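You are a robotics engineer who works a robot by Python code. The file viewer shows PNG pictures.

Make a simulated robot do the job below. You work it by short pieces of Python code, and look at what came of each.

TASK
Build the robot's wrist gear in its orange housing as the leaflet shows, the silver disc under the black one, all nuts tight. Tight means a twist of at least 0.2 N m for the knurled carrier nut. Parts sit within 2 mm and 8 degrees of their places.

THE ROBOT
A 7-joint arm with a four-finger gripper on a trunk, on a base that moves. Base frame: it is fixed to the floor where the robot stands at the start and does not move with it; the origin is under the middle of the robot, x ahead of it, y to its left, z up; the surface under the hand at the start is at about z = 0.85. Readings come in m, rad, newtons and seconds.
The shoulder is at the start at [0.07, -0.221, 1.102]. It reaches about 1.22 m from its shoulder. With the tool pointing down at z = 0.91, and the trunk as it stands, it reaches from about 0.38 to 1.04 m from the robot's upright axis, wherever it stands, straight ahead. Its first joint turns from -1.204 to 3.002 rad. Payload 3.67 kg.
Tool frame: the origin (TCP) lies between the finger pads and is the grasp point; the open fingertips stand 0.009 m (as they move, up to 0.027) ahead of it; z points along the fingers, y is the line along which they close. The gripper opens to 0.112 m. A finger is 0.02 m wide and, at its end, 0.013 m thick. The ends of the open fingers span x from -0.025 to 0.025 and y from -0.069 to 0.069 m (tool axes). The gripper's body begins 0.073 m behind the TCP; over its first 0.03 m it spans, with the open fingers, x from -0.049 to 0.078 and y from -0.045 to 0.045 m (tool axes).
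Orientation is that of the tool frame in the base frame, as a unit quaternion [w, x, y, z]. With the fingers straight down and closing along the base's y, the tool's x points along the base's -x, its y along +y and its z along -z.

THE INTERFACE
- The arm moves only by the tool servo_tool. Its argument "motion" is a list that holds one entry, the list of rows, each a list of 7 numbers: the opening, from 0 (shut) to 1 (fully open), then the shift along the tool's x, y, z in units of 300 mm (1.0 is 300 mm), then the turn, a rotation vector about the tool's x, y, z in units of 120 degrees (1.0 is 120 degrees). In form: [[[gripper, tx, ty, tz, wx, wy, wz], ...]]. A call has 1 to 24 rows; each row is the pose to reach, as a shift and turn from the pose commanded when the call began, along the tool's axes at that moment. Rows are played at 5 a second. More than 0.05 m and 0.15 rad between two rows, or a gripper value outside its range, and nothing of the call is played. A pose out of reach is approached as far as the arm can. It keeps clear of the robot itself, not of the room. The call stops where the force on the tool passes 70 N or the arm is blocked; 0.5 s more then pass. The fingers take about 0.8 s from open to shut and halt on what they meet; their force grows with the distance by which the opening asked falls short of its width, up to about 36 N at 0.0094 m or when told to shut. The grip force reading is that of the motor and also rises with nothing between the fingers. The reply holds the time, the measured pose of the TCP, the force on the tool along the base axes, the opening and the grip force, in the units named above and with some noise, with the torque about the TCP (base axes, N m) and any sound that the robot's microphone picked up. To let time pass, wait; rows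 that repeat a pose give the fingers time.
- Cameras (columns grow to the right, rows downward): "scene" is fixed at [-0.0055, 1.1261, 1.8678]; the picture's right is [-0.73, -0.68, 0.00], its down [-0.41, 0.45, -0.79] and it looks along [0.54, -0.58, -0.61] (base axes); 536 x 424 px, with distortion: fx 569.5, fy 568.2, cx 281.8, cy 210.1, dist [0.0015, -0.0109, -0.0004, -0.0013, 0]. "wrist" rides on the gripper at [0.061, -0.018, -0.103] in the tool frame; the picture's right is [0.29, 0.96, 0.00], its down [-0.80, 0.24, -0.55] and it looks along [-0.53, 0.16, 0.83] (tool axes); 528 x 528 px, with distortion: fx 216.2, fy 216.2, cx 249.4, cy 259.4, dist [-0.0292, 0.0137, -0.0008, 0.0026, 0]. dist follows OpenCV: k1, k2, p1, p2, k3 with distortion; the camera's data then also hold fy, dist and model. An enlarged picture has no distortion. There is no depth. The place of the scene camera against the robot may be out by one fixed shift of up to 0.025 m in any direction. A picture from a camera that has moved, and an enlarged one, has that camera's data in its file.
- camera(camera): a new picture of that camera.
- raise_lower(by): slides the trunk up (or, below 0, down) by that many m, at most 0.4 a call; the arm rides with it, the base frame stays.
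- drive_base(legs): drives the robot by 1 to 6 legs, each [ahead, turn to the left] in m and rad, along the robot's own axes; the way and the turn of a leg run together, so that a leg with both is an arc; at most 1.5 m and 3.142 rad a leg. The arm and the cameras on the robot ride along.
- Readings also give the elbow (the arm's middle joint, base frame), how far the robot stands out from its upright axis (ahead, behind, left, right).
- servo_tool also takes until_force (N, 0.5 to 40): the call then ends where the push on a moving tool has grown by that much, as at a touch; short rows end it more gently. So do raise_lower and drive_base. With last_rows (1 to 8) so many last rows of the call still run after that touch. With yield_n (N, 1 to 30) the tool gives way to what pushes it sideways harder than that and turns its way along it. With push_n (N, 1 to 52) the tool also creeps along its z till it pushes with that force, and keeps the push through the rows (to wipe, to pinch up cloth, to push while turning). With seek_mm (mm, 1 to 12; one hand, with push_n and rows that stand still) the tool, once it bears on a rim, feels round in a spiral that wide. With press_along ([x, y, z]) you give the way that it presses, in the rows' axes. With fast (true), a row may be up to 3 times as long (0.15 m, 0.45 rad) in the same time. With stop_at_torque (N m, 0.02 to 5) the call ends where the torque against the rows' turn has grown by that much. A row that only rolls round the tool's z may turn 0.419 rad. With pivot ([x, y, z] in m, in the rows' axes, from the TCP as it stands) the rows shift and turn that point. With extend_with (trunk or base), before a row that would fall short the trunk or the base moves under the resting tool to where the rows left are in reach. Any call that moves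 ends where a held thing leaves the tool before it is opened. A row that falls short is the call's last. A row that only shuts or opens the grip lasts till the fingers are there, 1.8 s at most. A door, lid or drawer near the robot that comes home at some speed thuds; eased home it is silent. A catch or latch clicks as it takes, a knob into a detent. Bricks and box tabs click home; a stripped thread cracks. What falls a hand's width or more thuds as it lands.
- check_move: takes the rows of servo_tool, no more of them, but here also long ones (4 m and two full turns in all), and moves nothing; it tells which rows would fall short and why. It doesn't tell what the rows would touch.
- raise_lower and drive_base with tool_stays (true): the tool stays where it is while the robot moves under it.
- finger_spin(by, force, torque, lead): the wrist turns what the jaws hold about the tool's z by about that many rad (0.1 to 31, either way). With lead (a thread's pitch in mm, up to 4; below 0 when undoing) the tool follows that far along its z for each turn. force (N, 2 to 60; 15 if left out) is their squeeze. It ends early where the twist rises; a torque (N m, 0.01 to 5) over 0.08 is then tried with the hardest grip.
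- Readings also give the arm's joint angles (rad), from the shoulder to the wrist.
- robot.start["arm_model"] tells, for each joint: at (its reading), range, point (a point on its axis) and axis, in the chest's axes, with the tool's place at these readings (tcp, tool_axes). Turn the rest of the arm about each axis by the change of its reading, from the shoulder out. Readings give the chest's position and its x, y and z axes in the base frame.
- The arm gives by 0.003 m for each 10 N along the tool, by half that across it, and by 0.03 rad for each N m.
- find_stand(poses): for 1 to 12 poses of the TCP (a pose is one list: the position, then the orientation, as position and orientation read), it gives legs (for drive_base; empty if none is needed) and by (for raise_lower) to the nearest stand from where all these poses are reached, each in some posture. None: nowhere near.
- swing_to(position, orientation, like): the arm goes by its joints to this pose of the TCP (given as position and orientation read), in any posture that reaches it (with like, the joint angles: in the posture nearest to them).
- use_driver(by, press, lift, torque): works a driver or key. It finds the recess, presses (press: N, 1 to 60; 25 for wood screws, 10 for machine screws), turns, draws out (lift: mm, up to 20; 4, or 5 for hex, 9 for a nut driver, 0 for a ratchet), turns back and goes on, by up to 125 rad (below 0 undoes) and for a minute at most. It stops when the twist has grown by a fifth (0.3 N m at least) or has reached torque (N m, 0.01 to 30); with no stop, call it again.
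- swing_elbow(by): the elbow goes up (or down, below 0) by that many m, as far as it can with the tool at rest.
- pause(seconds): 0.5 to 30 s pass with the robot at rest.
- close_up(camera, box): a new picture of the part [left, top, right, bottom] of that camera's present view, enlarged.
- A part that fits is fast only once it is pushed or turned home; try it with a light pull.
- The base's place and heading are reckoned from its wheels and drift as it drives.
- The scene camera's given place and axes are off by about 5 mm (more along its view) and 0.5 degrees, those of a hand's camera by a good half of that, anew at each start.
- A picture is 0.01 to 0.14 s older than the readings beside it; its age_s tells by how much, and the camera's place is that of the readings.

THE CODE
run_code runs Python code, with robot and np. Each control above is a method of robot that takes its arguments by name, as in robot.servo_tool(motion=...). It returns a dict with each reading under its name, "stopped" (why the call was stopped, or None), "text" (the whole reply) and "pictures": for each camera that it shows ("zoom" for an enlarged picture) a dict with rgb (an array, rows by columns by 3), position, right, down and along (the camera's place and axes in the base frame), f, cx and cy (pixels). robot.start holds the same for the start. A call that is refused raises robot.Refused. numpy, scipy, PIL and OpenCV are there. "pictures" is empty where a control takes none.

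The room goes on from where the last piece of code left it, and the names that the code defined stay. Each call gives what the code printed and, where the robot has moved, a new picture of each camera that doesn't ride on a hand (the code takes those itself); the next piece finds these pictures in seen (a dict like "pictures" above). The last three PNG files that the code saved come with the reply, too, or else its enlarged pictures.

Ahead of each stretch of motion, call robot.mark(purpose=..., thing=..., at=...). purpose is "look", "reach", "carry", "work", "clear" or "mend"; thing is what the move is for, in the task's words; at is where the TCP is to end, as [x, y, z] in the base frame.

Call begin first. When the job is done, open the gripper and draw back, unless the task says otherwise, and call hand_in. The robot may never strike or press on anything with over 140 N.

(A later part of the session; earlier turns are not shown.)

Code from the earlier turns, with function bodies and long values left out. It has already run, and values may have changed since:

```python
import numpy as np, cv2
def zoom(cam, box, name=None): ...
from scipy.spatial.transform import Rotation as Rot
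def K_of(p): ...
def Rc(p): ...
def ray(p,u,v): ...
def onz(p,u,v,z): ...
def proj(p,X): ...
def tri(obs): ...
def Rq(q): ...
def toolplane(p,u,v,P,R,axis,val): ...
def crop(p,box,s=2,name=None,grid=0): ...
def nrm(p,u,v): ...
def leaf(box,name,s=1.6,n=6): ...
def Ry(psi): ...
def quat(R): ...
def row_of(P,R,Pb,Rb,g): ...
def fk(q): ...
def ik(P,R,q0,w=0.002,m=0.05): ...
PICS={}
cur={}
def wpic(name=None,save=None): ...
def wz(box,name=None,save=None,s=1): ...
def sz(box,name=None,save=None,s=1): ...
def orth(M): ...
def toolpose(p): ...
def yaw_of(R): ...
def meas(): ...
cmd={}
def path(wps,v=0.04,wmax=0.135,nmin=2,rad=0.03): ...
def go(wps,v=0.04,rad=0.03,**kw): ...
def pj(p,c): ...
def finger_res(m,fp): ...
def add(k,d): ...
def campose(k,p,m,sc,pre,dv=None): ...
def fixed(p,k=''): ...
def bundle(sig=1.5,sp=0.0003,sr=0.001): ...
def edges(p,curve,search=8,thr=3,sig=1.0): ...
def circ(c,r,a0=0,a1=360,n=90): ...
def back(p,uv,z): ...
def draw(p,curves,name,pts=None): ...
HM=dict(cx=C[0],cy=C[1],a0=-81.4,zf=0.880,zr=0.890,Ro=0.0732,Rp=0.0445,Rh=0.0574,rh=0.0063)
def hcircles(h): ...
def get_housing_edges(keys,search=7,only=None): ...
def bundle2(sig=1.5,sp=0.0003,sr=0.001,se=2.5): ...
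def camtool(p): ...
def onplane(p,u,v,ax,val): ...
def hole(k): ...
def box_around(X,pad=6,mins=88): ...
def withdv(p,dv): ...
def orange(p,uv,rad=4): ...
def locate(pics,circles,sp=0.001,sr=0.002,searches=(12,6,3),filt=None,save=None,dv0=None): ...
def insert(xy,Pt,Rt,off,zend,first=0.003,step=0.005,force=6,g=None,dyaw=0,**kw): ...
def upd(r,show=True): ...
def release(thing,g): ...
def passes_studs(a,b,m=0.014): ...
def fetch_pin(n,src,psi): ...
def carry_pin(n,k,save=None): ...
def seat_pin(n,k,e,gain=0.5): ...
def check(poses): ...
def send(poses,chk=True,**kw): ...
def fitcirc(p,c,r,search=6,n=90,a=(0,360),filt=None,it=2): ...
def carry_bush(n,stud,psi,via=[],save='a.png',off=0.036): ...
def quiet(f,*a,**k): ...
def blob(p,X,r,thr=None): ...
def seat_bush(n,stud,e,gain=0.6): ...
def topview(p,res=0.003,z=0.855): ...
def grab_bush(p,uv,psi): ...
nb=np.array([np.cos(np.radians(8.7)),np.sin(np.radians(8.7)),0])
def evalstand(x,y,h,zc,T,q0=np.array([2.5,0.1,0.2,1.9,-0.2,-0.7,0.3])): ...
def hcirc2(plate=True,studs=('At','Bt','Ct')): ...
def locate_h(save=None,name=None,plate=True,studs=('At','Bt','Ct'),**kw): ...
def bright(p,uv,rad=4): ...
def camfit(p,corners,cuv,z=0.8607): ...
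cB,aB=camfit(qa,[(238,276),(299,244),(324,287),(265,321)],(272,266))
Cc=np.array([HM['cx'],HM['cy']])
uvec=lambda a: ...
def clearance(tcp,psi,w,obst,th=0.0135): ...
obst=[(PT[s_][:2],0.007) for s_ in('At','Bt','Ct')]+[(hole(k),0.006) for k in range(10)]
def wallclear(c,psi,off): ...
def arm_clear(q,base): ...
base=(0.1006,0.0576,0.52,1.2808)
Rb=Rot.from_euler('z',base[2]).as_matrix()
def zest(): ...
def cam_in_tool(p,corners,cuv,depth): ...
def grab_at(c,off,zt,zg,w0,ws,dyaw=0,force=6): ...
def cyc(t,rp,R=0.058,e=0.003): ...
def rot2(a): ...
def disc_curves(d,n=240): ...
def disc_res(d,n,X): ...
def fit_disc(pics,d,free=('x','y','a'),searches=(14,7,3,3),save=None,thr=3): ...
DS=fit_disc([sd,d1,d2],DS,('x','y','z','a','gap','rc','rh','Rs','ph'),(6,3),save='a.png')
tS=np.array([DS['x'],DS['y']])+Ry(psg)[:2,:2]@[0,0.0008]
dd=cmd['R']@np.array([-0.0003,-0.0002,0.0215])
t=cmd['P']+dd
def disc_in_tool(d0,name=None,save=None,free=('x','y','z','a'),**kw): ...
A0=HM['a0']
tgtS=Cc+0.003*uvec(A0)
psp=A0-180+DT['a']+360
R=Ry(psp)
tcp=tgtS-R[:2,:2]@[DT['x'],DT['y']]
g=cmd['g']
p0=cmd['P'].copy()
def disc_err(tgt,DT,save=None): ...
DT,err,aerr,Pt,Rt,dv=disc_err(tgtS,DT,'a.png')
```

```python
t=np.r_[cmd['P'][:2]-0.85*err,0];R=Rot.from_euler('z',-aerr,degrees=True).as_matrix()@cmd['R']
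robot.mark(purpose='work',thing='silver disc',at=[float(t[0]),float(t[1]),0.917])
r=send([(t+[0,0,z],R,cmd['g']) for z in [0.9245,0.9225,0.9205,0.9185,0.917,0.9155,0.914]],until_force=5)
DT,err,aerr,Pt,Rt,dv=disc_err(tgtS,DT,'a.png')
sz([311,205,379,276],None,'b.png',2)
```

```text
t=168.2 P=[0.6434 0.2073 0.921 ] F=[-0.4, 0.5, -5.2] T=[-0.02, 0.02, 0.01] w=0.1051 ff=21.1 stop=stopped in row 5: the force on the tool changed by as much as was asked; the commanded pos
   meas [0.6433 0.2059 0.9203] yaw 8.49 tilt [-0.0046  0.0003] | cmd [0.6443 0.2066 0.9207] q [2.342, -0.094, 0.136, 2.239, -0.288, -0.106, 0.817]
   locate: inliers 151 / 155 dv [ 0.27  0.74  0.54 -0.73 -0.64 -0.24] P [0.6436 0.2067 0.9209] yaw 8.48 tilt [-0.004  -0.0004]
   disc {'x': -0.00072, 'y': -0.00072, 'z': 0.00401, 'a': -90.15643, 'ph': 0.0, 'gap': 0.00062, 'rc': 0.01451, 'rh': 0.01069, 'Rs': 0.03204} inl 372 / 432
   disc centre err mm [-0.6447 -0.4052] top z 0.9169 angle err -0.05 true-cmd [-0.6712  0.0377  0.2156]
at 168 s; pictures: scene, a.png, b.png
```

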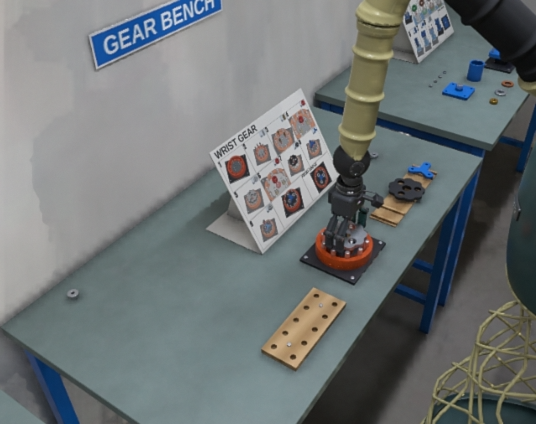

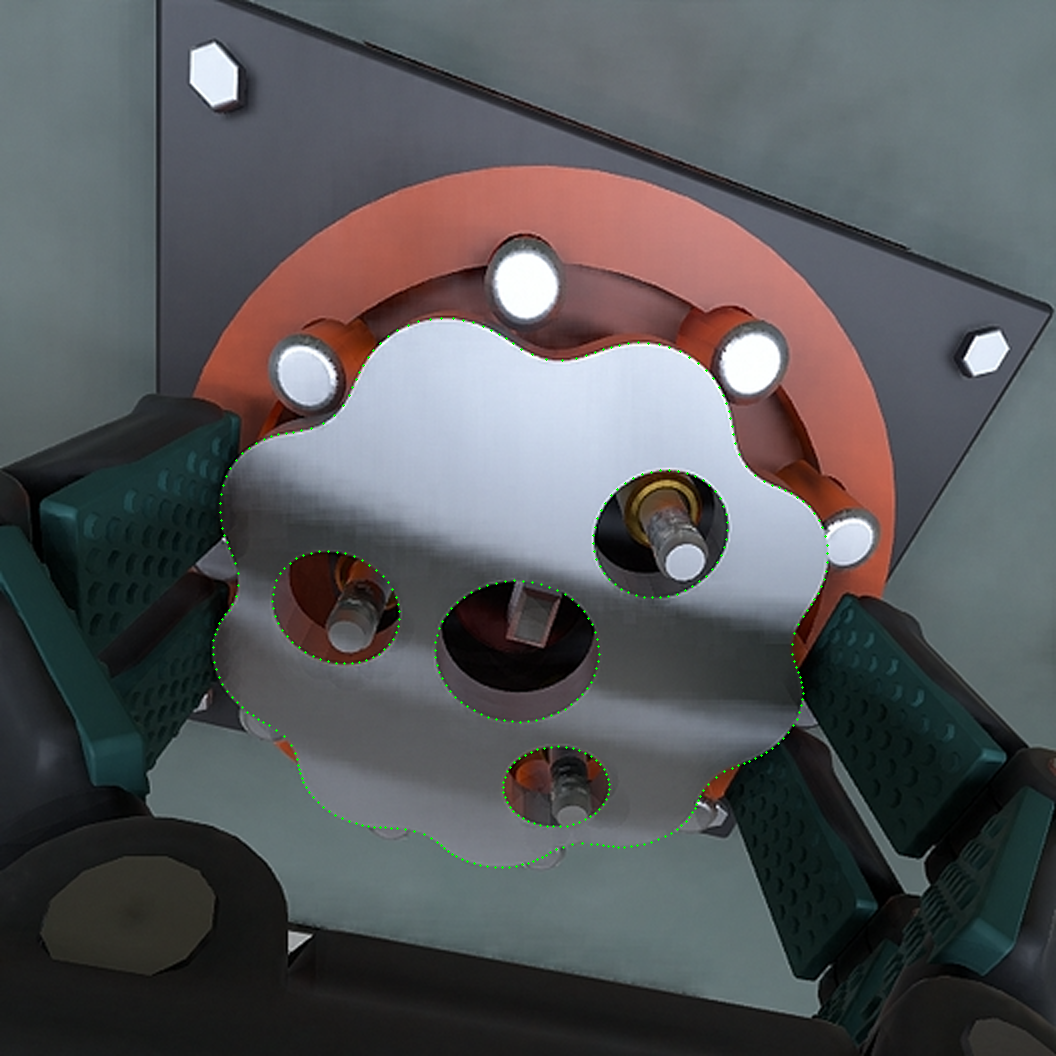

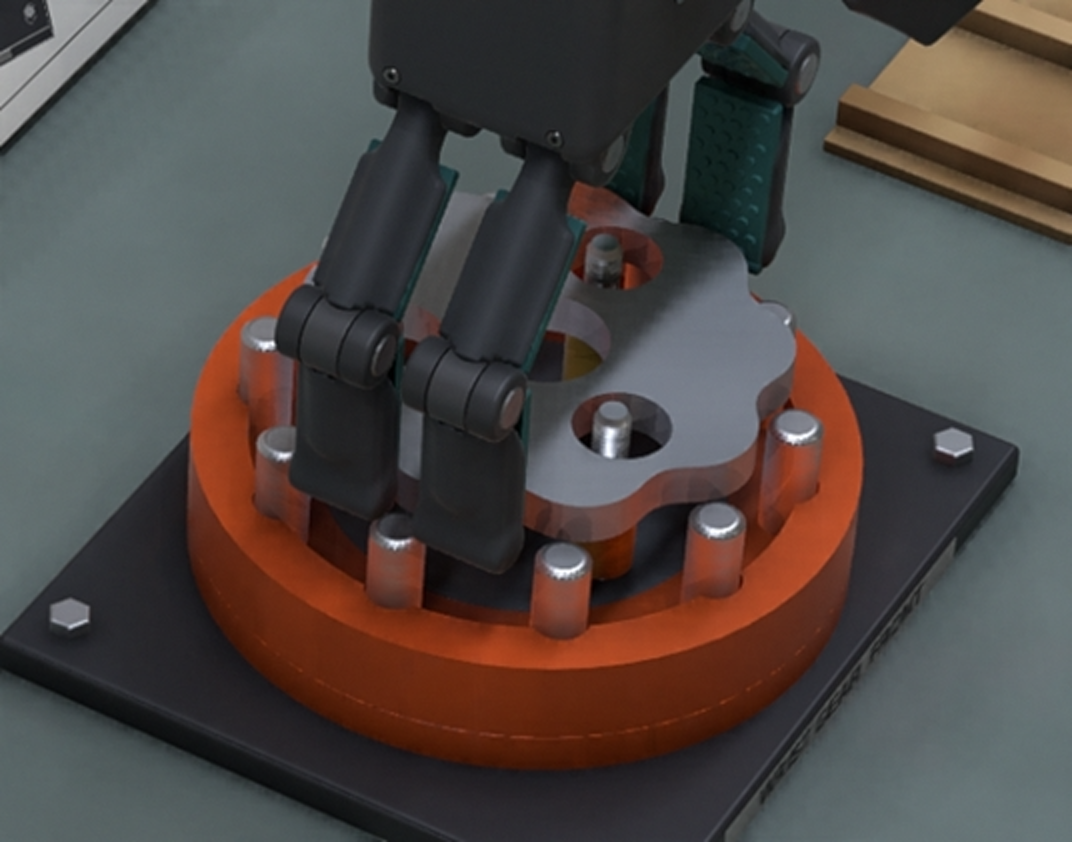

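```python
t=np.r_[cmd['P'][:2]-0.75*err,0];R=cmd['R']
r=send([(t+[0,0,z],R,cmd['g']) for z in [0.9205,0.9195,0.9182,0.917,0.9158,0.9146]],until_force=8)
DT,err,aerr,Pt,Rt,dv=disc_err(tgtS,DT,'a.png')
sz([311,205,379,276],None,'b.png',2)
```

```text
t=169.7 P=[0.6435 0.2053 0.9214] F=[-0.6, -0.3, -4.9] T=[0.0, 0.0, 0.01] w=0.1051 ff=21.1 stop=stopped in row 5: the force on the tool changed by as much as was asked; the commanded pos
   meas [0.6444 0.2063 0.9208] yaw 8.53 tilt [-0.002  -0.0016] | cmd [0.6443 0.2066 0.9207] q [2.34, -0.093, 0.136, 2.238, -0.286, -0.108, 0.815]
   locate: inliers 146 / 161 dv [ 0.08  0.38 -0.05  0.78  1.39 -0.64] P [0.6445 0.2067 0.9208] yaw 8.49 tilt [-0.0034 -0.0008]
   disc {'x': -0.00071, 'y': -0.00073, 'z': 0.004, 'a': -90.16015, 'ph': 0.0, 'gap': 0.00062, 'rc': 0.01451, 'rh': 0.01069, 'Rs': 0.03204} inl 374 / 432
   disc centre err mm [ 0.218  -0.4358] top z 0.9168 angle err -0.03 true-cmd [0.1903 0.0147 0.1166]
at 170 s; pictures: scene, a.png, b.png
```

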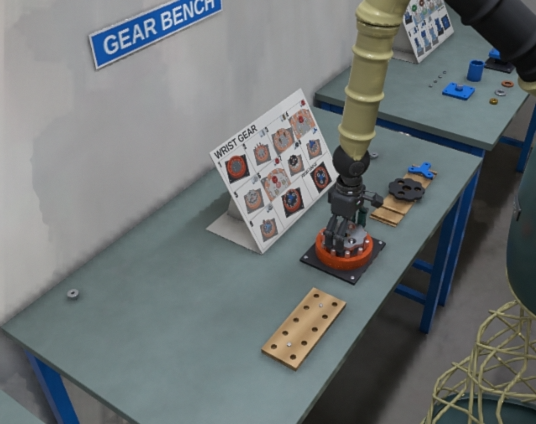

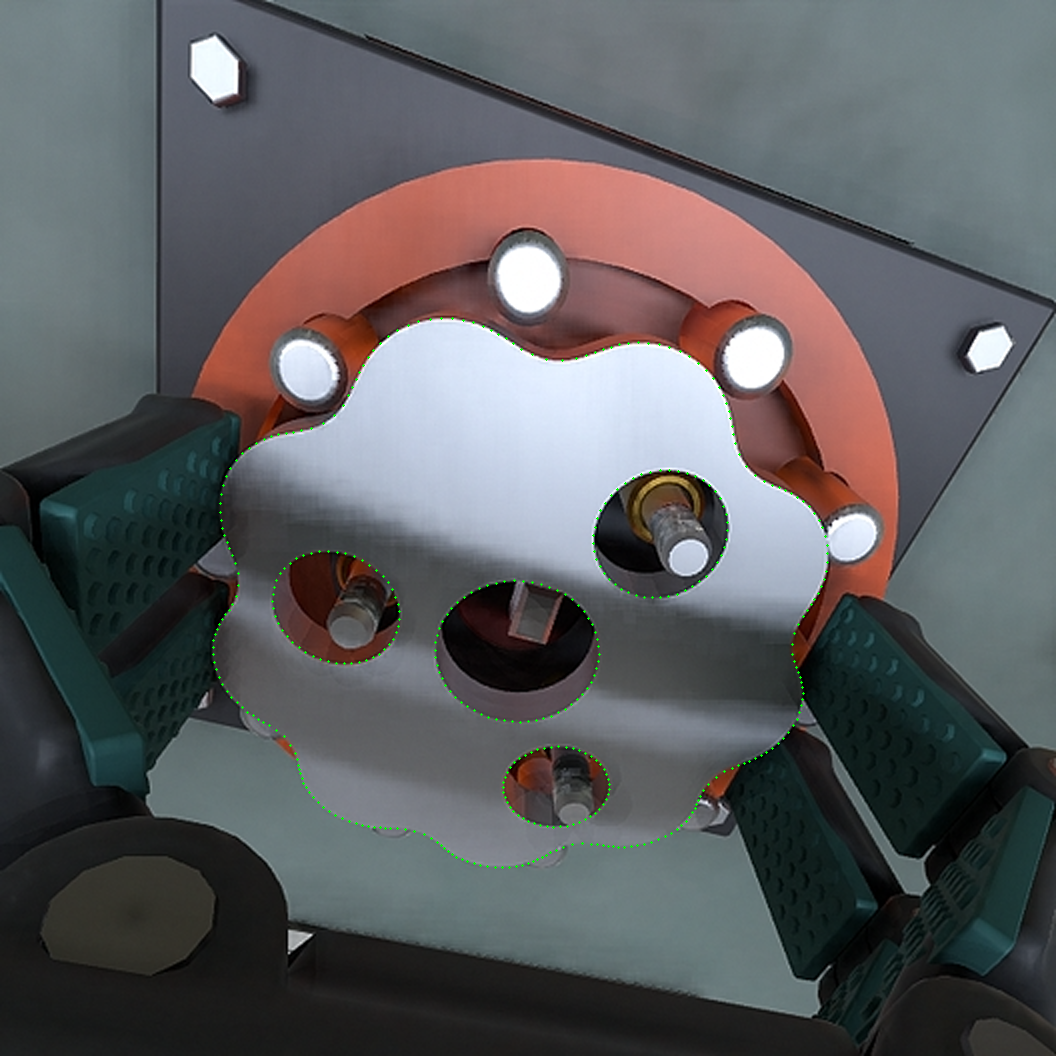

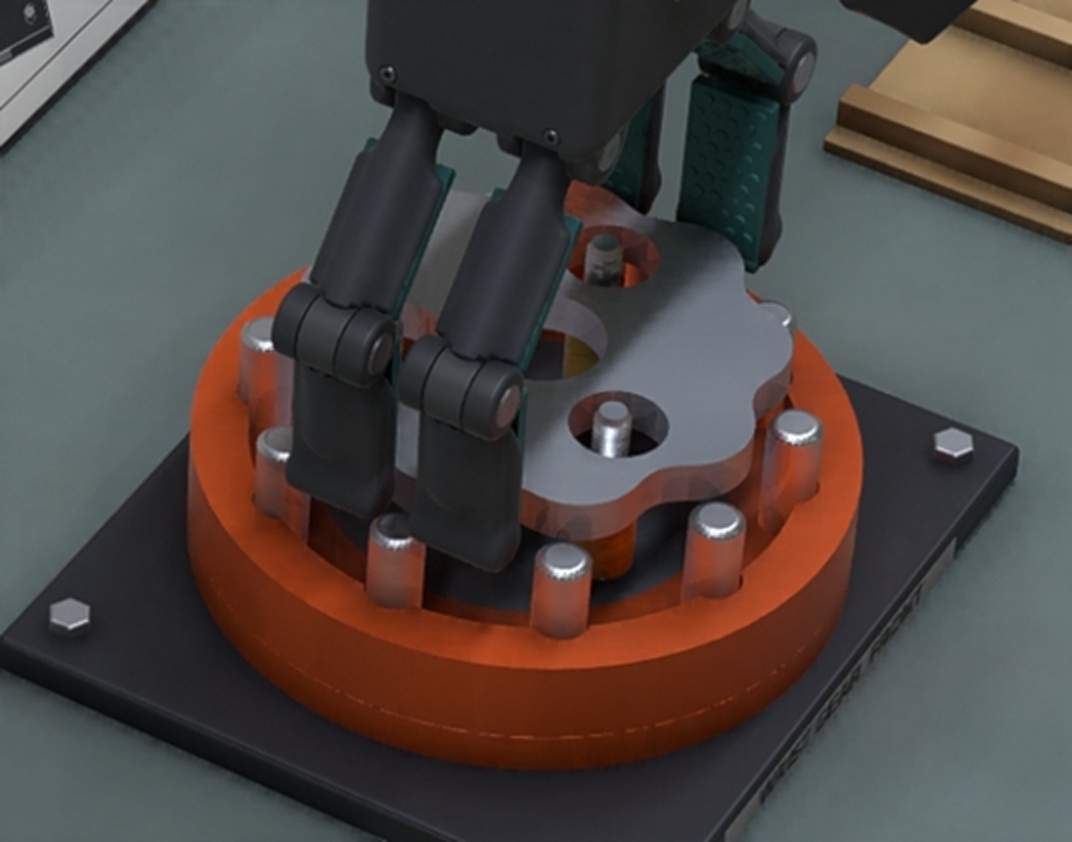

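```python
cmd['P'][:2]=t[:2]
r=send([(cmd['P']+[-0.0001,0.0005,0],cmd['R'],cmd['g'])])
DT,err,aerr,Pt,Rt,dv=disc_err(tgtS,DT)
q=withdv(PICS['H19'],dv)
for k in range(10):
    b_=blob(q,np.r_[hole(k),0.908],0.0042)
    if b_:print(k,np.round((b_[1][:2]-hole(k))*1e3,2))
pz=wz([215,205,280,270],None,'a.png',2);draw(withdv(pz,dv),[circ(np.r_[tgtS,0.8896],0.014)[:,0]],'a.png')
```

```text
t=170.0 P=[0.6436 0.2082 0.9213] F=[0.9, -0.2, -4.1] T=[-0.03, -0.03, -0.01] w=0.1051 ff=21.0 stop=
   meas [0.6434 0.2061 0.9203] yaw 8.53 tilt [-0.0036  0.0002] | cmd [0.6447 0.2074 0.9207] q [2.34, -0.094, 0.136, 2.238, -0.286, -0.108, 0.817]
   locate: inliers 149 / 159 dv [ 0.83  1.25  0.54 -0.31  0.17 -0.87] P [0.6443 0.2073 0.9208] yaw 8.48 tilt [-0.0038 -0.0001]
   disc {'x': -0.00072, 'y': -0.00072, 'z': 0.00403, 'a': -90.15405, 'ph': 0.0, 'gap': 0.00062, 'rc': 0.01451, 'rh': 0.01069, 'Rs': 0.03204} inl 371 / 431
   disc centre err mm [0.017  0.2407] top z 0.9168 angle err -0.05 true-cmd [-0.4019 -0.126   0.1683]
6 [0.29 0.51]
7 [-0.04  0.3 ]
8 [-0.36  0.34]
9 [-0.08  0.22]
at 170 s; pictures: scene, a.png
```

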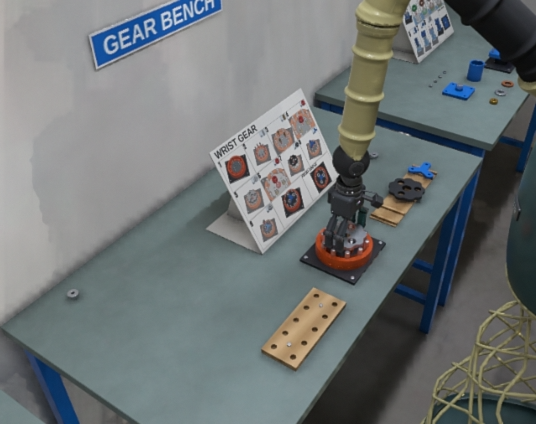

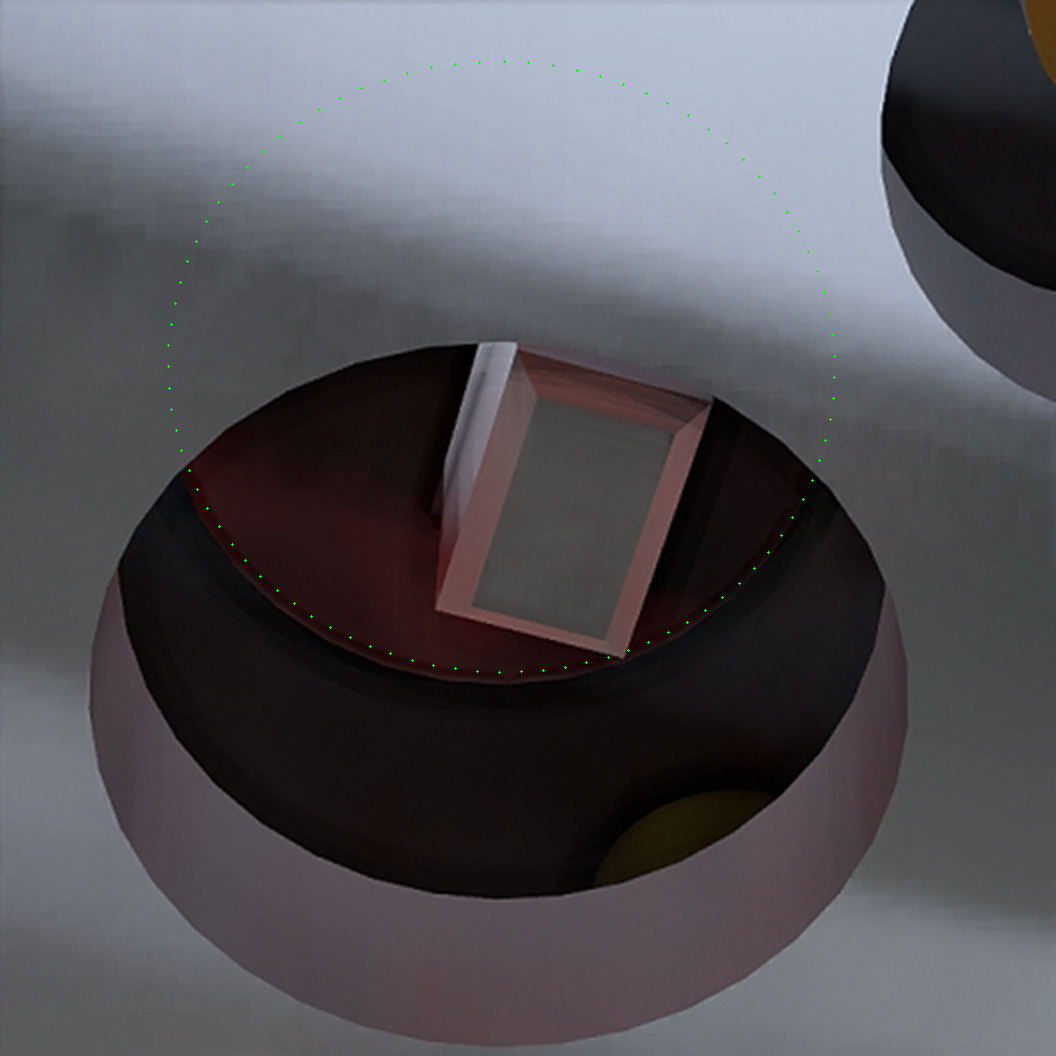

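```python
release('silver disc',0.112)
Pt,Rt,dv=locate_h(None,'H20',plate=False,searches=(6,3))
q=withdv(PICS['H20'],dv)
dS=fit_disc([q],dict(DS,x=tgtS[0],y=tgtS[1],z=0.8904,a=A0,ph=0.),('x','y','z','a'),save='a.png')
sz([311,205,379,276],None,'b.png',2)
```

```text
t=170.6 P=[0.6437 0.2082 0.9214] F=[0.4, -0.5, 0.7] T=[0.0, -0.02, 0.01] w=0.1121 ff=0.0 stop=
    ['mean force: [0.36, 0.06, -2.05]']
   meas [0.6436 0.2061 0.9203] yaw 8.54 tilt [-0.0035  0.0006] | cmd [0.6447 0.2074 0.9207] q [2.34, -0.094, 0.136, 2.236, -0.286, -0.108, 0.815]
   locate: inliers 181 / 186 dv [ 0.76  1.18  0.61  0.08 -0.3  -0.37] P [0.6444 0.2073 0.9209] yaw 8.51 tilt [-0.0032  0.0007]
   disc {'x': 0.64565, 'y': 0.20709, 'z': 0.89039, 'a': -81.49795, 'ph': 0.0, 'gap': 0.00062, 'rc': 0.01451, 'rh': 0.01069, 'Rs': 0.03204} inl 393 / 408
at 171 s; pictures: scene, a.png, b.png
```

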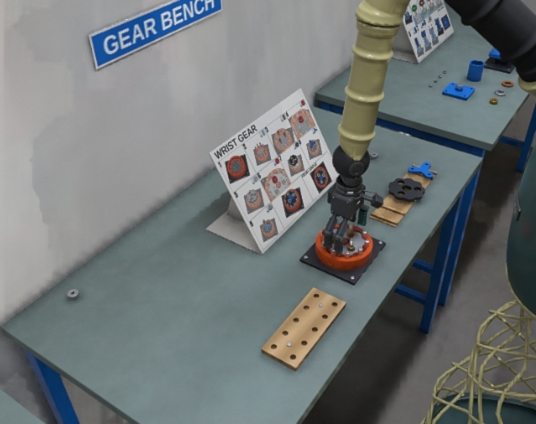

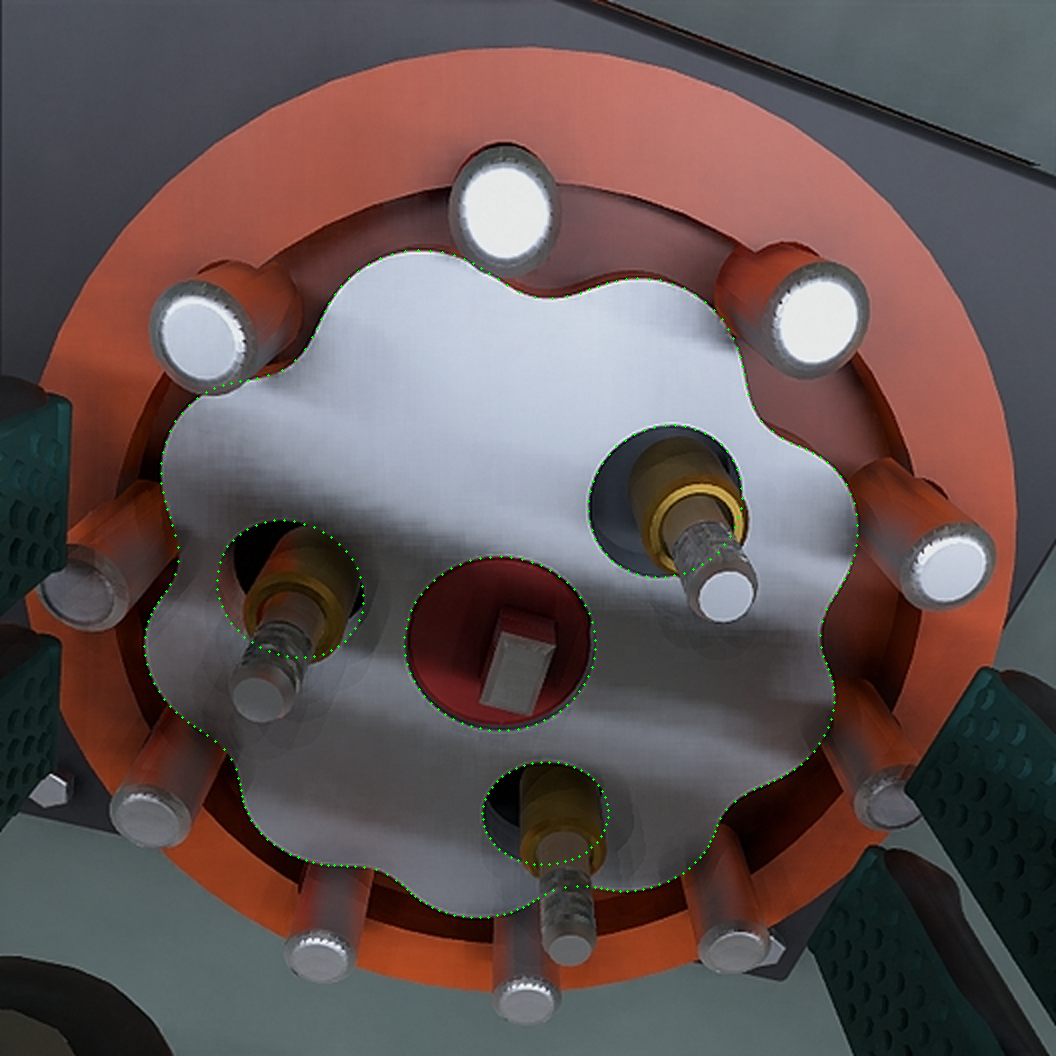

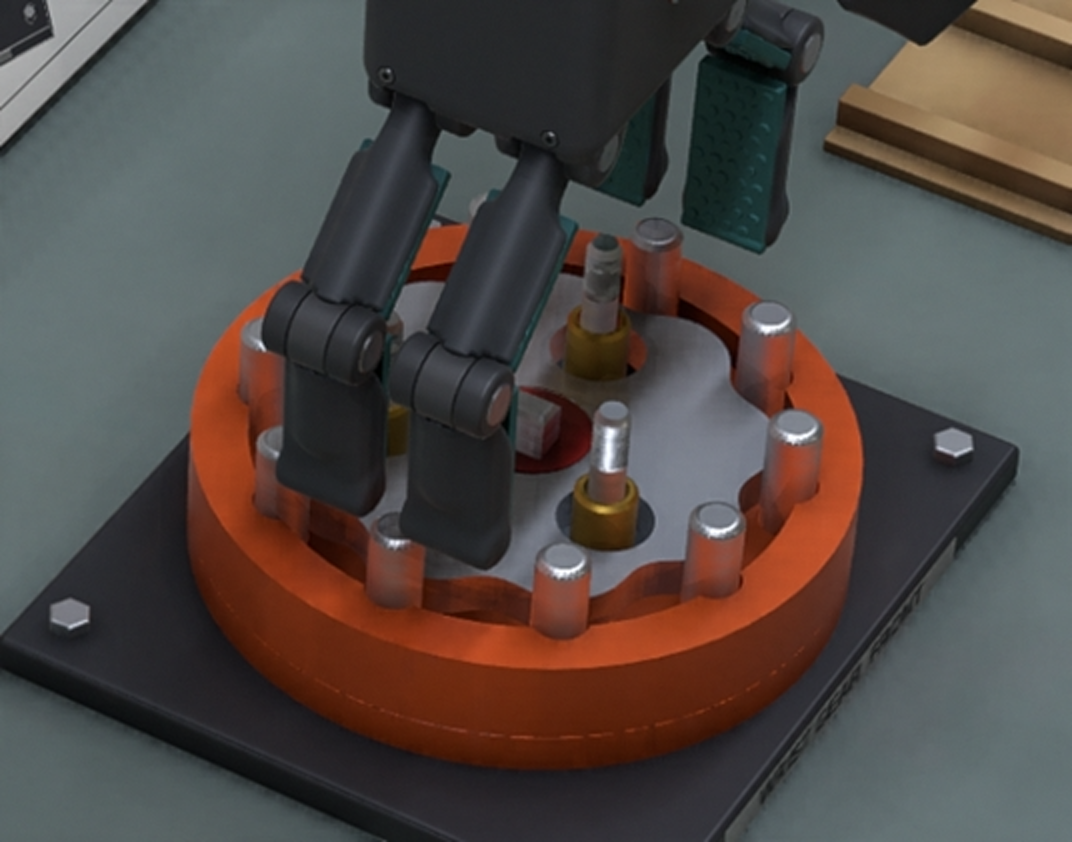

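```python
cc2=Cc-0.003*uvec(A0)
for pp in range(-142,-132,2):
    print(pp,[round(1e3*clearance(cc2-Ry(pp)[:2,:2]@[off,0],pp,0.031,obst),1) for off in -np.arange(0.016,0.0221,0.001)],round(1e3*wallclear(cB,pp+124.4,-0.019),1))
psg=-14;tcpB=cB[:2]-Ry(psg)[:2,:2]@[-0.0187,0];p0=cmd['P'].copy()
q=np.array([2.1,0.25,0.1,1.05,-0.2,-1.0,0.7])
for z in [1.0,0.912,0.878]:
    q,e=ik(Rb.T@(np.r_[tcpB,z]-[base[0],base[1],base[3]]),Rb.T@Ry(psg),q,m=0.01);print(z,e,q,arm_clear(q,base))
a_=tcpB-0.025*nb[:2];b_=tcpB-0.009*nb[:2]
robot.mark(purpose='reach',thing='red cam 2',at=[float(tcpB[0]),float(tcpB[1]),0.878])
r=go([([p0[0],p0[1],1.0],cmd['R'],0.1),([0.86,0.17,1.18],Ry(0),0.07),([a_[0],a_[1],1.19],Ry(-10),0.05),([b_[0],b_[1],0.96],Ry(psg),0.044),([b_[0],b_[1],0.914],Ry(psg),0.044)],v=0.041,rad=0.06)
print(r['elbow'],r['chest position'],'arm-leaflet',arm_clear(r['joint angles'],base[:3]+(r['chest position'][2],)))
pa=wz([180,180,300,300],'CB2','a.png',2)
sz([200,60,310,190],None,'b.png',2)
```

```text
-142 [np.float64(1.3), np.float64(2.3), np.float64(2.3), np.float64(1.3), np.float64(0.3), np.float64(-0.7), np.float64(-1.7)] 5.6
-140 [np.float64(0.9), np.float64(1.9), np.float64(2.9), np.float64(2.0), np.float64(1.0), np.float64(-0.0), np.float64(-1.0)] 6.0
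-138 [np.float64(-0.0), np.float64(1.0), np.float64(2.0), np.float64(2.7), np.float64(1.7), np.float64(0.7), np.float64(-0.3)] 6.4
-136 [np.float64(-0.9), np.float64(0.1), np.float64(1.1), np.float64(2.1), np.float64(2.2), np.float64(1.2), np.float64(0.2)] 6.8
-134 [np.float64(-1.9), np.float64(-0.9), np.float64(0.1), np.float64(1.1), np.float64(2.0), np.float64(1.0), np.float64(-0.0)] 7.3
1.0 1.3377111386862653e-06 [ 2.0267  0.3215  0.0596  1.0592 -0.2358 -0.9647  0.6355] 0.13668146971439207
0.912 1.7253873258493582e-06 [ 1.9029  0.3225  0.078   1.0125 -0.2288 -0.891   0.6283] 0.07350846207657796
0.878 1.0654178853512285e-06 [ 1.8499  0.3217  0.0872  0.9829 -0.2248 -0.8691  0.624 ] 0.05018885184288172
t=175.9 P=[1.1283 0.1372 0.9132] F=[0.5, 0.1, 0.5] T=[0.01, -0.02, -0.01] w=0.0436 ff=0.1 stop=
   meas [1.1279 0.1377 0.9114] yaw -13.74 tilt [-0.0025 -0.006 ] | cmd [1.1284 0.1369 0.914 ] q [1.92, 0.304, 0.051, 1.051, -0.202, -0.871, 0.62]
[0.7635, 0.0038, 1.4185] [0.1012, 0.0568, 1.2844] arm-leaflet 0.07238762459858405
at 176 s; pictures: scene, a.png, b.png
```

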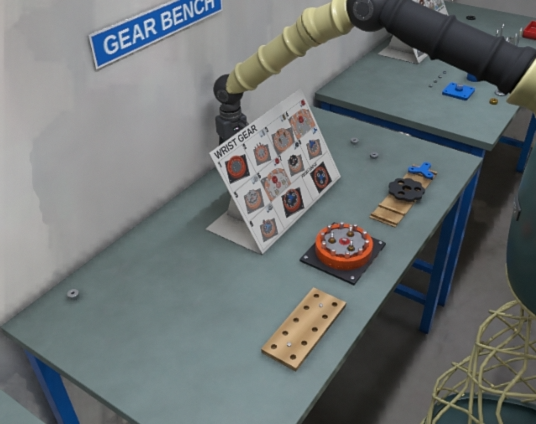

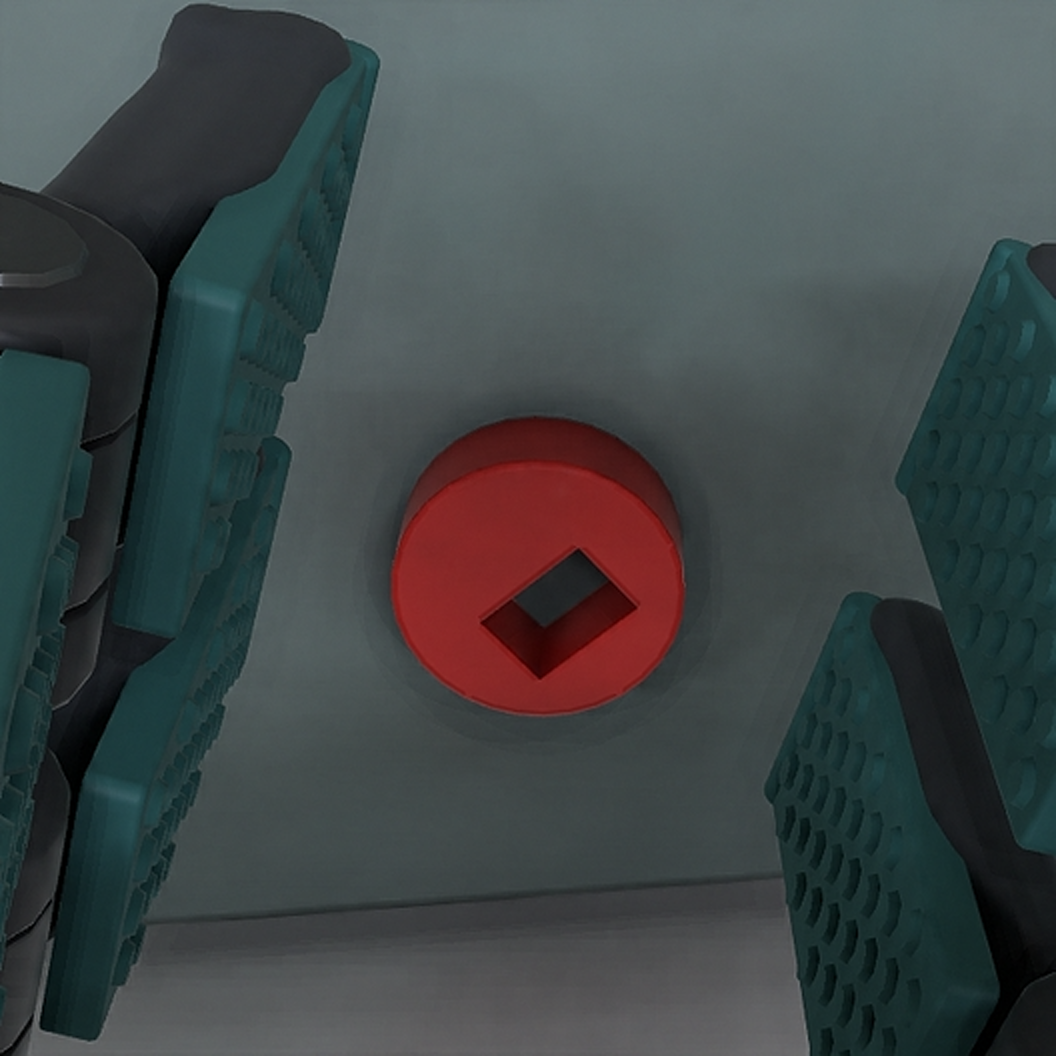

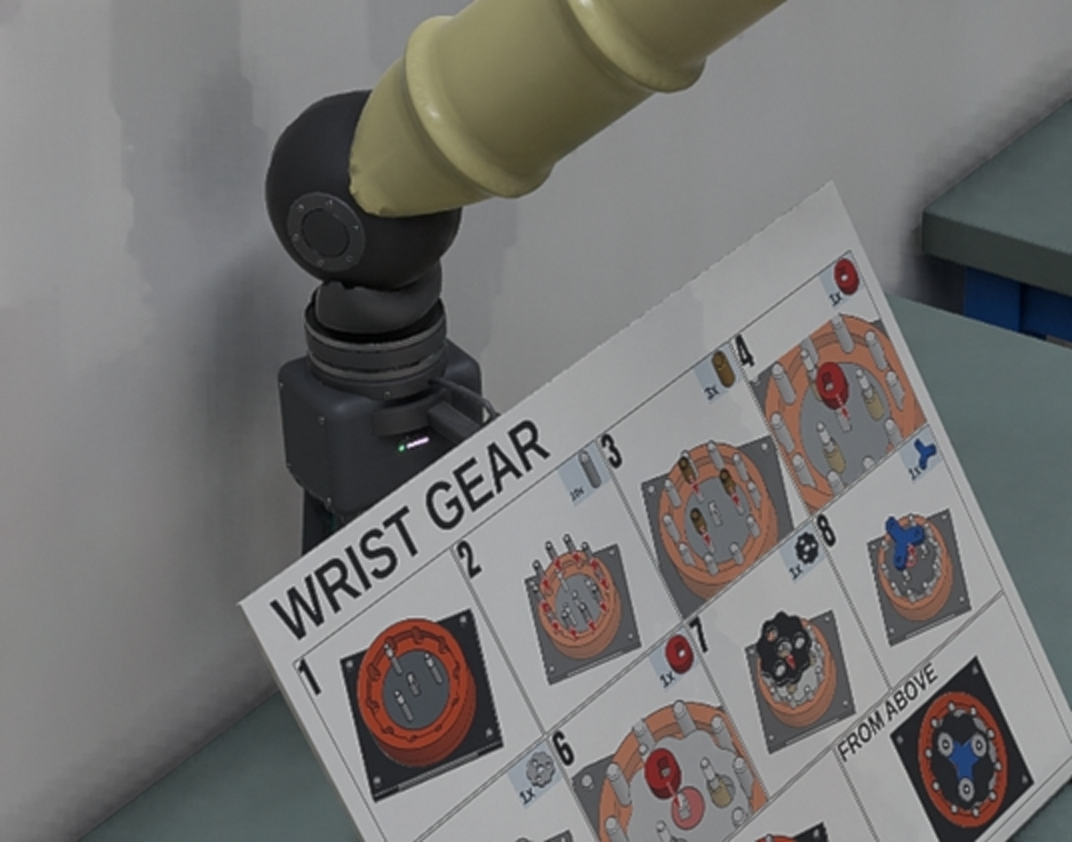

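```python
zt=zest();c,a=cam_in_tool(pa,[(579,546),(639,606),(540,681),(480,622)],(538,590),zt-0.8607)
psp=(98.7-180+a)%360;print('place yaw',psp,'wall from TCP',[(onplane(camtool(pa),*uv,2,zt-0.8515)@(cmd['R'].T@nb)) for uv in [(160,921),(770,877)]])
t,R=grab_at(c,(-0.0185,0),zt,0.8795,0.040,None,force=5)
pa=wz([180,200,300,320],'CB3','a.png',2)
```

```text
centre [-0.0282  0.0022  0.0522] r 0.0139 slot [-0.0298  0.0048] sides [ 8.6 12.9  8.8 12.7] ecc 3.04 bulge -58.5 -57.5
place yaw 221.2224825971877 wall from TCP [np.float64(0.07008290171933508), np.float64(0.07105751467634615)]
   shift mm [ 9.8561 -0.3873  0.    ]
t=178.1 P=[1.1357 0.138  0.8805] F=[0.4, -0.1, -0.7] T=[-0.03, -0.01, -0.03] w=0.0396 ff=0.0 stop=
   meas [1.1379 0.1379 0.8773] yaw -13.78 tilt [-0.0022 -0.0034] | cmd [1.1383 0.1365 0.8806] q [1.848, 0.305, 0.063, 0.977, -0.192, -0.873, 0.606]
at 178 s; pictures: scene, a.png
```

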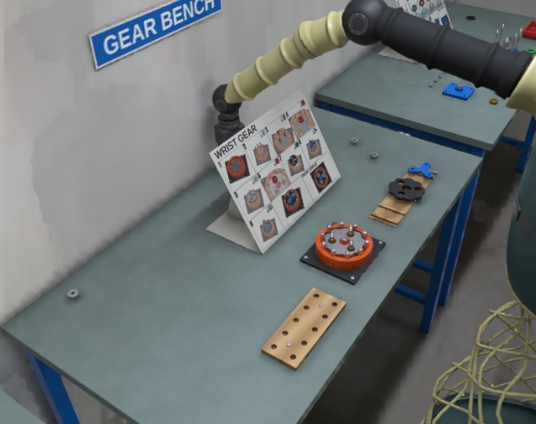

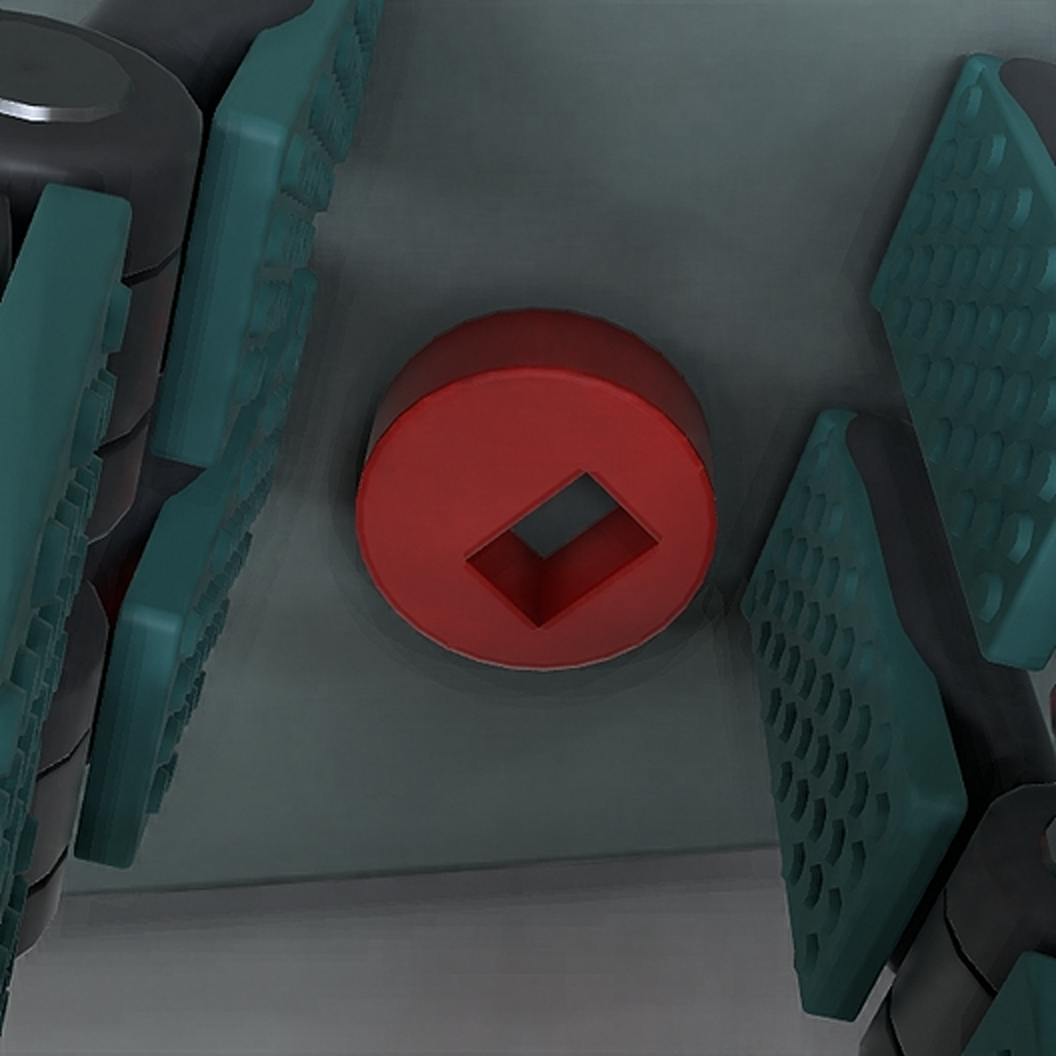

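```python
zt=zest();print(zt);c,a=cam_in_tool(pa,[(588,469),(661,539),(539,630),(464,559)],(537,518),zt-0.8607)
r=send([(t,R,g_) for g_ in [0.033,0.029,0.025,0.021]])
pa=wz([180,200,300,320],'CB4','a.png',2)
```

```text
0.8795236617057044
centre [-0.0183  0.0006  0.0188] r 0.0139 slot [-0.0201  0.0033] sides [ 8.5 13.1  9.  12.9] ecc 3.25 bulge -56.9 -57.6
t=179.5 P=[1.1362 0.1369 0.8789] F=[-0.3, -0.8, -0.3] T=[0.0, 0.01, 0.0] w=0.0279 ff=19.8 stop=
    ['mean force: [0.03, -0.15, -0.02]']
   meas [1.1381 0.1367 0.8767] yaw -13.75 tilt [-0.005  -0.0023] | cmd [1.1383 0.1365 0.8806] q [1.847, 0.305, 0.063, 0.976, -0.19, -0.874, 0.602]
at 180 s; pictures: scene, a.png
```

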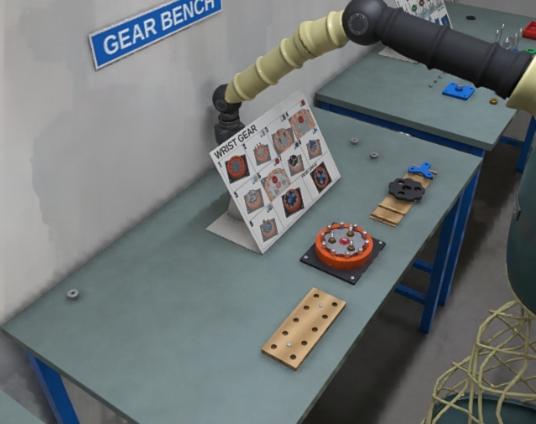

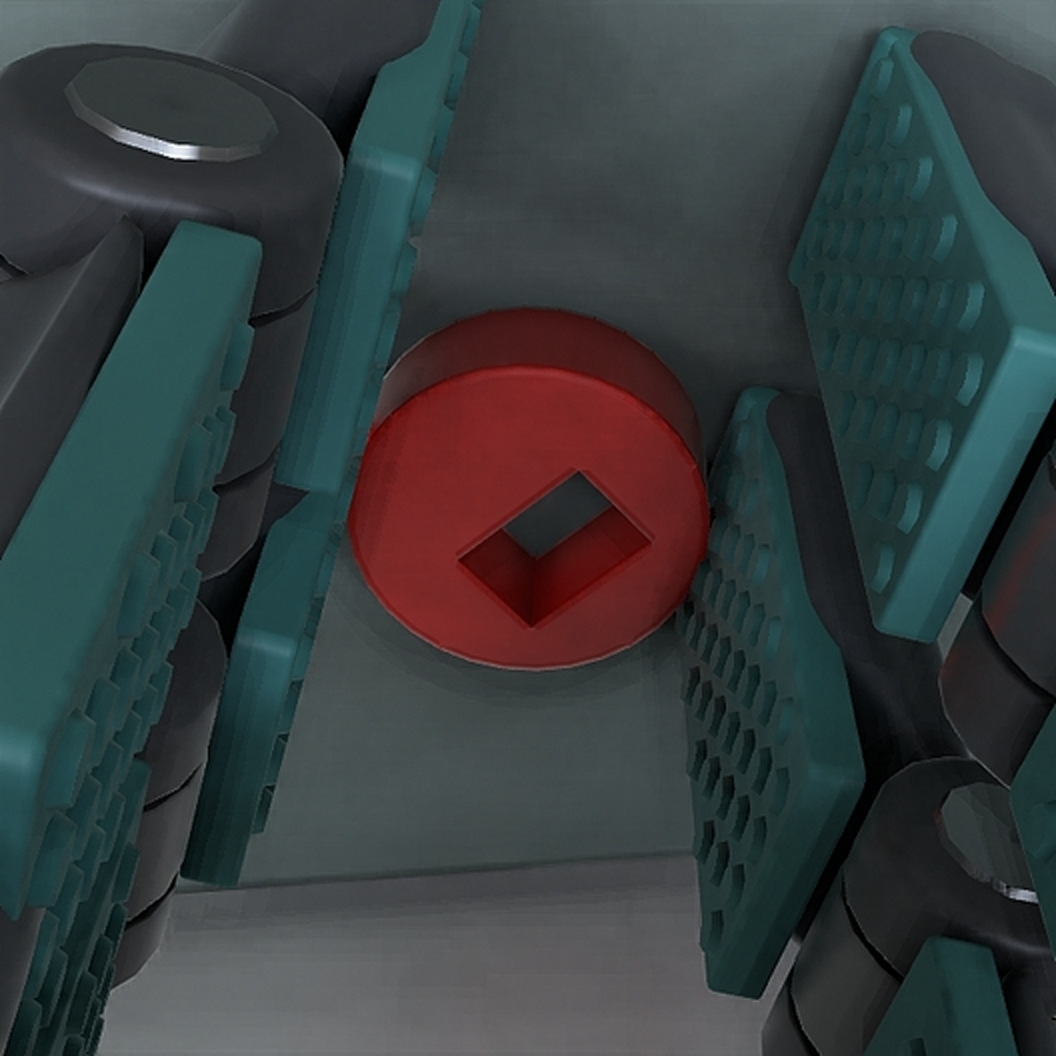

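```python
cn=[(579,467),(654,538),(531,630),(456,559)]
c,a=cam_in_tool(pa,cn,(529,517),0.0186)
slot=np.array([onz(camtool(pa),*x,0.0186) for x in cn]).mean(0)
psp=(98.7-180+a)%360;R=Ry(psp);tcp=Cc-R[:2,:2]@slot[:2];print(psp,slot,tcp,clearance(tcp,psp,0.031,obst));g=cmd['g'];p0=cmd['P'].copy()
def ypath(y0,wps,v=0.04,wmax=0.135,rad=0.03):
    X=[np.r_[cmd['P'],np.radians(y0),cmd['g']]]+[np.r_[P,np.radians(y),g] for P,y,g in wps];D=[X[0]]
    for i in range(1,len(X)-1):
        la=np.linalg.norm((X[i]-X[i-1])[:3]);lb=np.linalg.norm((X[i+1]-X[i])[:3])
        a=X[i]+(X[i-1]-X[i])*min(0.5,rad/max(la,1e-6));b=X[i]+(X[i+1]-X[i])*min(0.5,rad/max(lb,1e-6))
        for t in np.linspace(0,1,12):D.append((1-t)**2*a+2*t*(1-t)*X[i]+t*t*b)
    D.append(X[-1]);D=np.array(D);d=np.diff(D,axis=0)
    c=np.maximum(np.maximum(np.linalg.norm(d[:,:3],axis=1)/v,abs(d[:,3])/wmax),abs(d[:,4])/0.03)+1e-9;s=np.r_[0,np.cumsum(c)];L=s[-1]
    n=min(24,int(np.ceil(L+2)));t=np.arange(n)+0.5;vel=np.minimum(1,np.minimum(t/1.6,(n-t)/2.4));u=np.cumsum(vel)/vel.sum()*L
    return np.array([[np.interp(x,s,D[:,k]) for k in range(5)] for x in u])
def yrows(Y,y0):
    return [[float(y[4]/0.112)]+list(map(float,cmd['R'].T@(y[:3]-cmd['P'])/0.3))+[0.,0.,float(-(y[3]-np.radians(y0))/np.radians(120))] for y in Y]
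def ysend(Y,y0,**kw):
    r=upd(robot.servo_tool(motion=[yrows(Y,y0)],**kw));cur['mP'],cur['mR']=meas()
    assert not r['stopped']
    cmd['P'],cmd['R'],cmd['g']=Y[-1,:3].copy(),Ry(np.degrees(Y[-1,3])),Y[-1,4]
    print('   meas',cur['mP'],'yaw %.2f'%yaw_of(cur['mR']),'tilt',cur['mR'][:2,2],'| cmd',cmd['P'],'q',r['joint angles']);return r
y0=yaw_of(cmd['R']);u_=p0[:2]-0.035*nb[:2]
Y=ypath(y0,[([u_[0],u_[1],1.2],22,g),([0.85,0.18,1.18],122,g),([tcp[0],tcp[1],1.02],psp,g),([tcp[0],tcp[1],0.956],psp,g)],v=0.044,wmax=0.28,rad=0.06)
print(np.c_[Y[:,:3],np.degrees(Y[:,3])].round(3));print(robot.check_move(motion=[yrows(Y,y0)])['text'])
```

```text
centre [-0.0181  0.      0.0186] r 0.014 slot [-0.02    0.0026] sides [ 8.7 13.2  9.  12.9] ecc 3.22 bulge -54.0 -57.9
220.80986423713654 [-0.02    0.0026  0.0186] [0.658  0.2245] 0.0028347709290319056
[[  1.137   0.136   0.894 -12.506]
 [  1.133   0.136   0.934  -8.025]
 [  1.128   0.135   0.976  -3.245]
 [  1.123   0.134   1.018   1.535]
 [  1.119   0.134   1.061   6.315]
 [  1.114   0.133   1.103  11.095]
 [  1.109   0.132   1.146  15.972]
 [  1.091   0.134   1.183  25.799]
 [  1.055   0.141   1.196  41.273]
 [  1.015   0.148   1.193  56.829]
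 [  0.976   0.156   1.19   72.385]
 [  0.936   0.163   1.187  87.941]
 [  0.897   0.171   1.183 103.497]
 [  0.86    0.178   1.174 119.053]
 [  0.826   0.186   1.158 134.609]
 [  0.795   0.193   1.134 150.165]
 [  0.765   0.2     1.109 165.721]
 [  0.735   0.207   1.084 181.277]
 [  0.705   0.214   1.059 196.834]
 [  0.675   0.22    1.03  211.888]
 [  0.658   0.224   0.992 220.693]
 [  0.658   0.225   0.965 220.81 ]
 [  0.658   0.225   0.956 220.81 ]]
every row is in reach
at 180 s; pictures: scene
```

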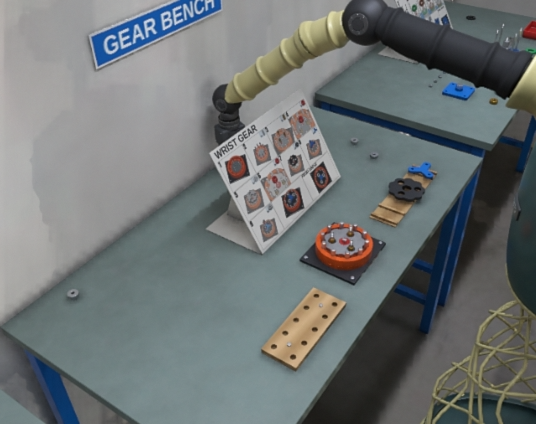

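```python
robot.mark(purpose='carry',thing='red cam 2',at=[float(tcp[0]),float(tcp[1]),0.956])
r=ysend(Y,y0,fast=True);print(r['chest position'])
Pt,Rt,dv=locate_h('a.png','H21',plate=False,searches=(14,6,3))
pa=wz([180,200,300,320],'CB5','b.png',2)
print('slot error mm',((Pt+Rt@slot)[:2]-Cc)*1e3,'true-cmd',(Pt-cmd['P'])*1e3)
```

```text
t=184.6 P=[0.6562 0.224  0.9561] F=[0.1, -0.1, 0.6] T=[-0.02, -0.04, 0.01] w=0.0279 ff=19.9 stop=
   meas [0.6563 0.2259 0.9546] yaw -139.12 tilt [ 0.0001 -0.0045] | cmd [0.658  0.2245 0.956 ] q [2.18, 0.49, 0.586, 2.21, -1.443, -0.757, -1.948]
[0.0998, 0.0557, 1.2826]
   locate: inliers 161 / 166 dv [ 1.07 -1.13  1.11 -0.74  0.2  -0.04] P [0.6574 0.2248 0.9558] yaw -139.12 tilt [-0.0001 -0.0052]
slot error mm [-0.6128  0.1491] true-cmd [-0.6302  0.2635 -0.2467]
at 185 s; pictures: scene, a.png, b.png
```

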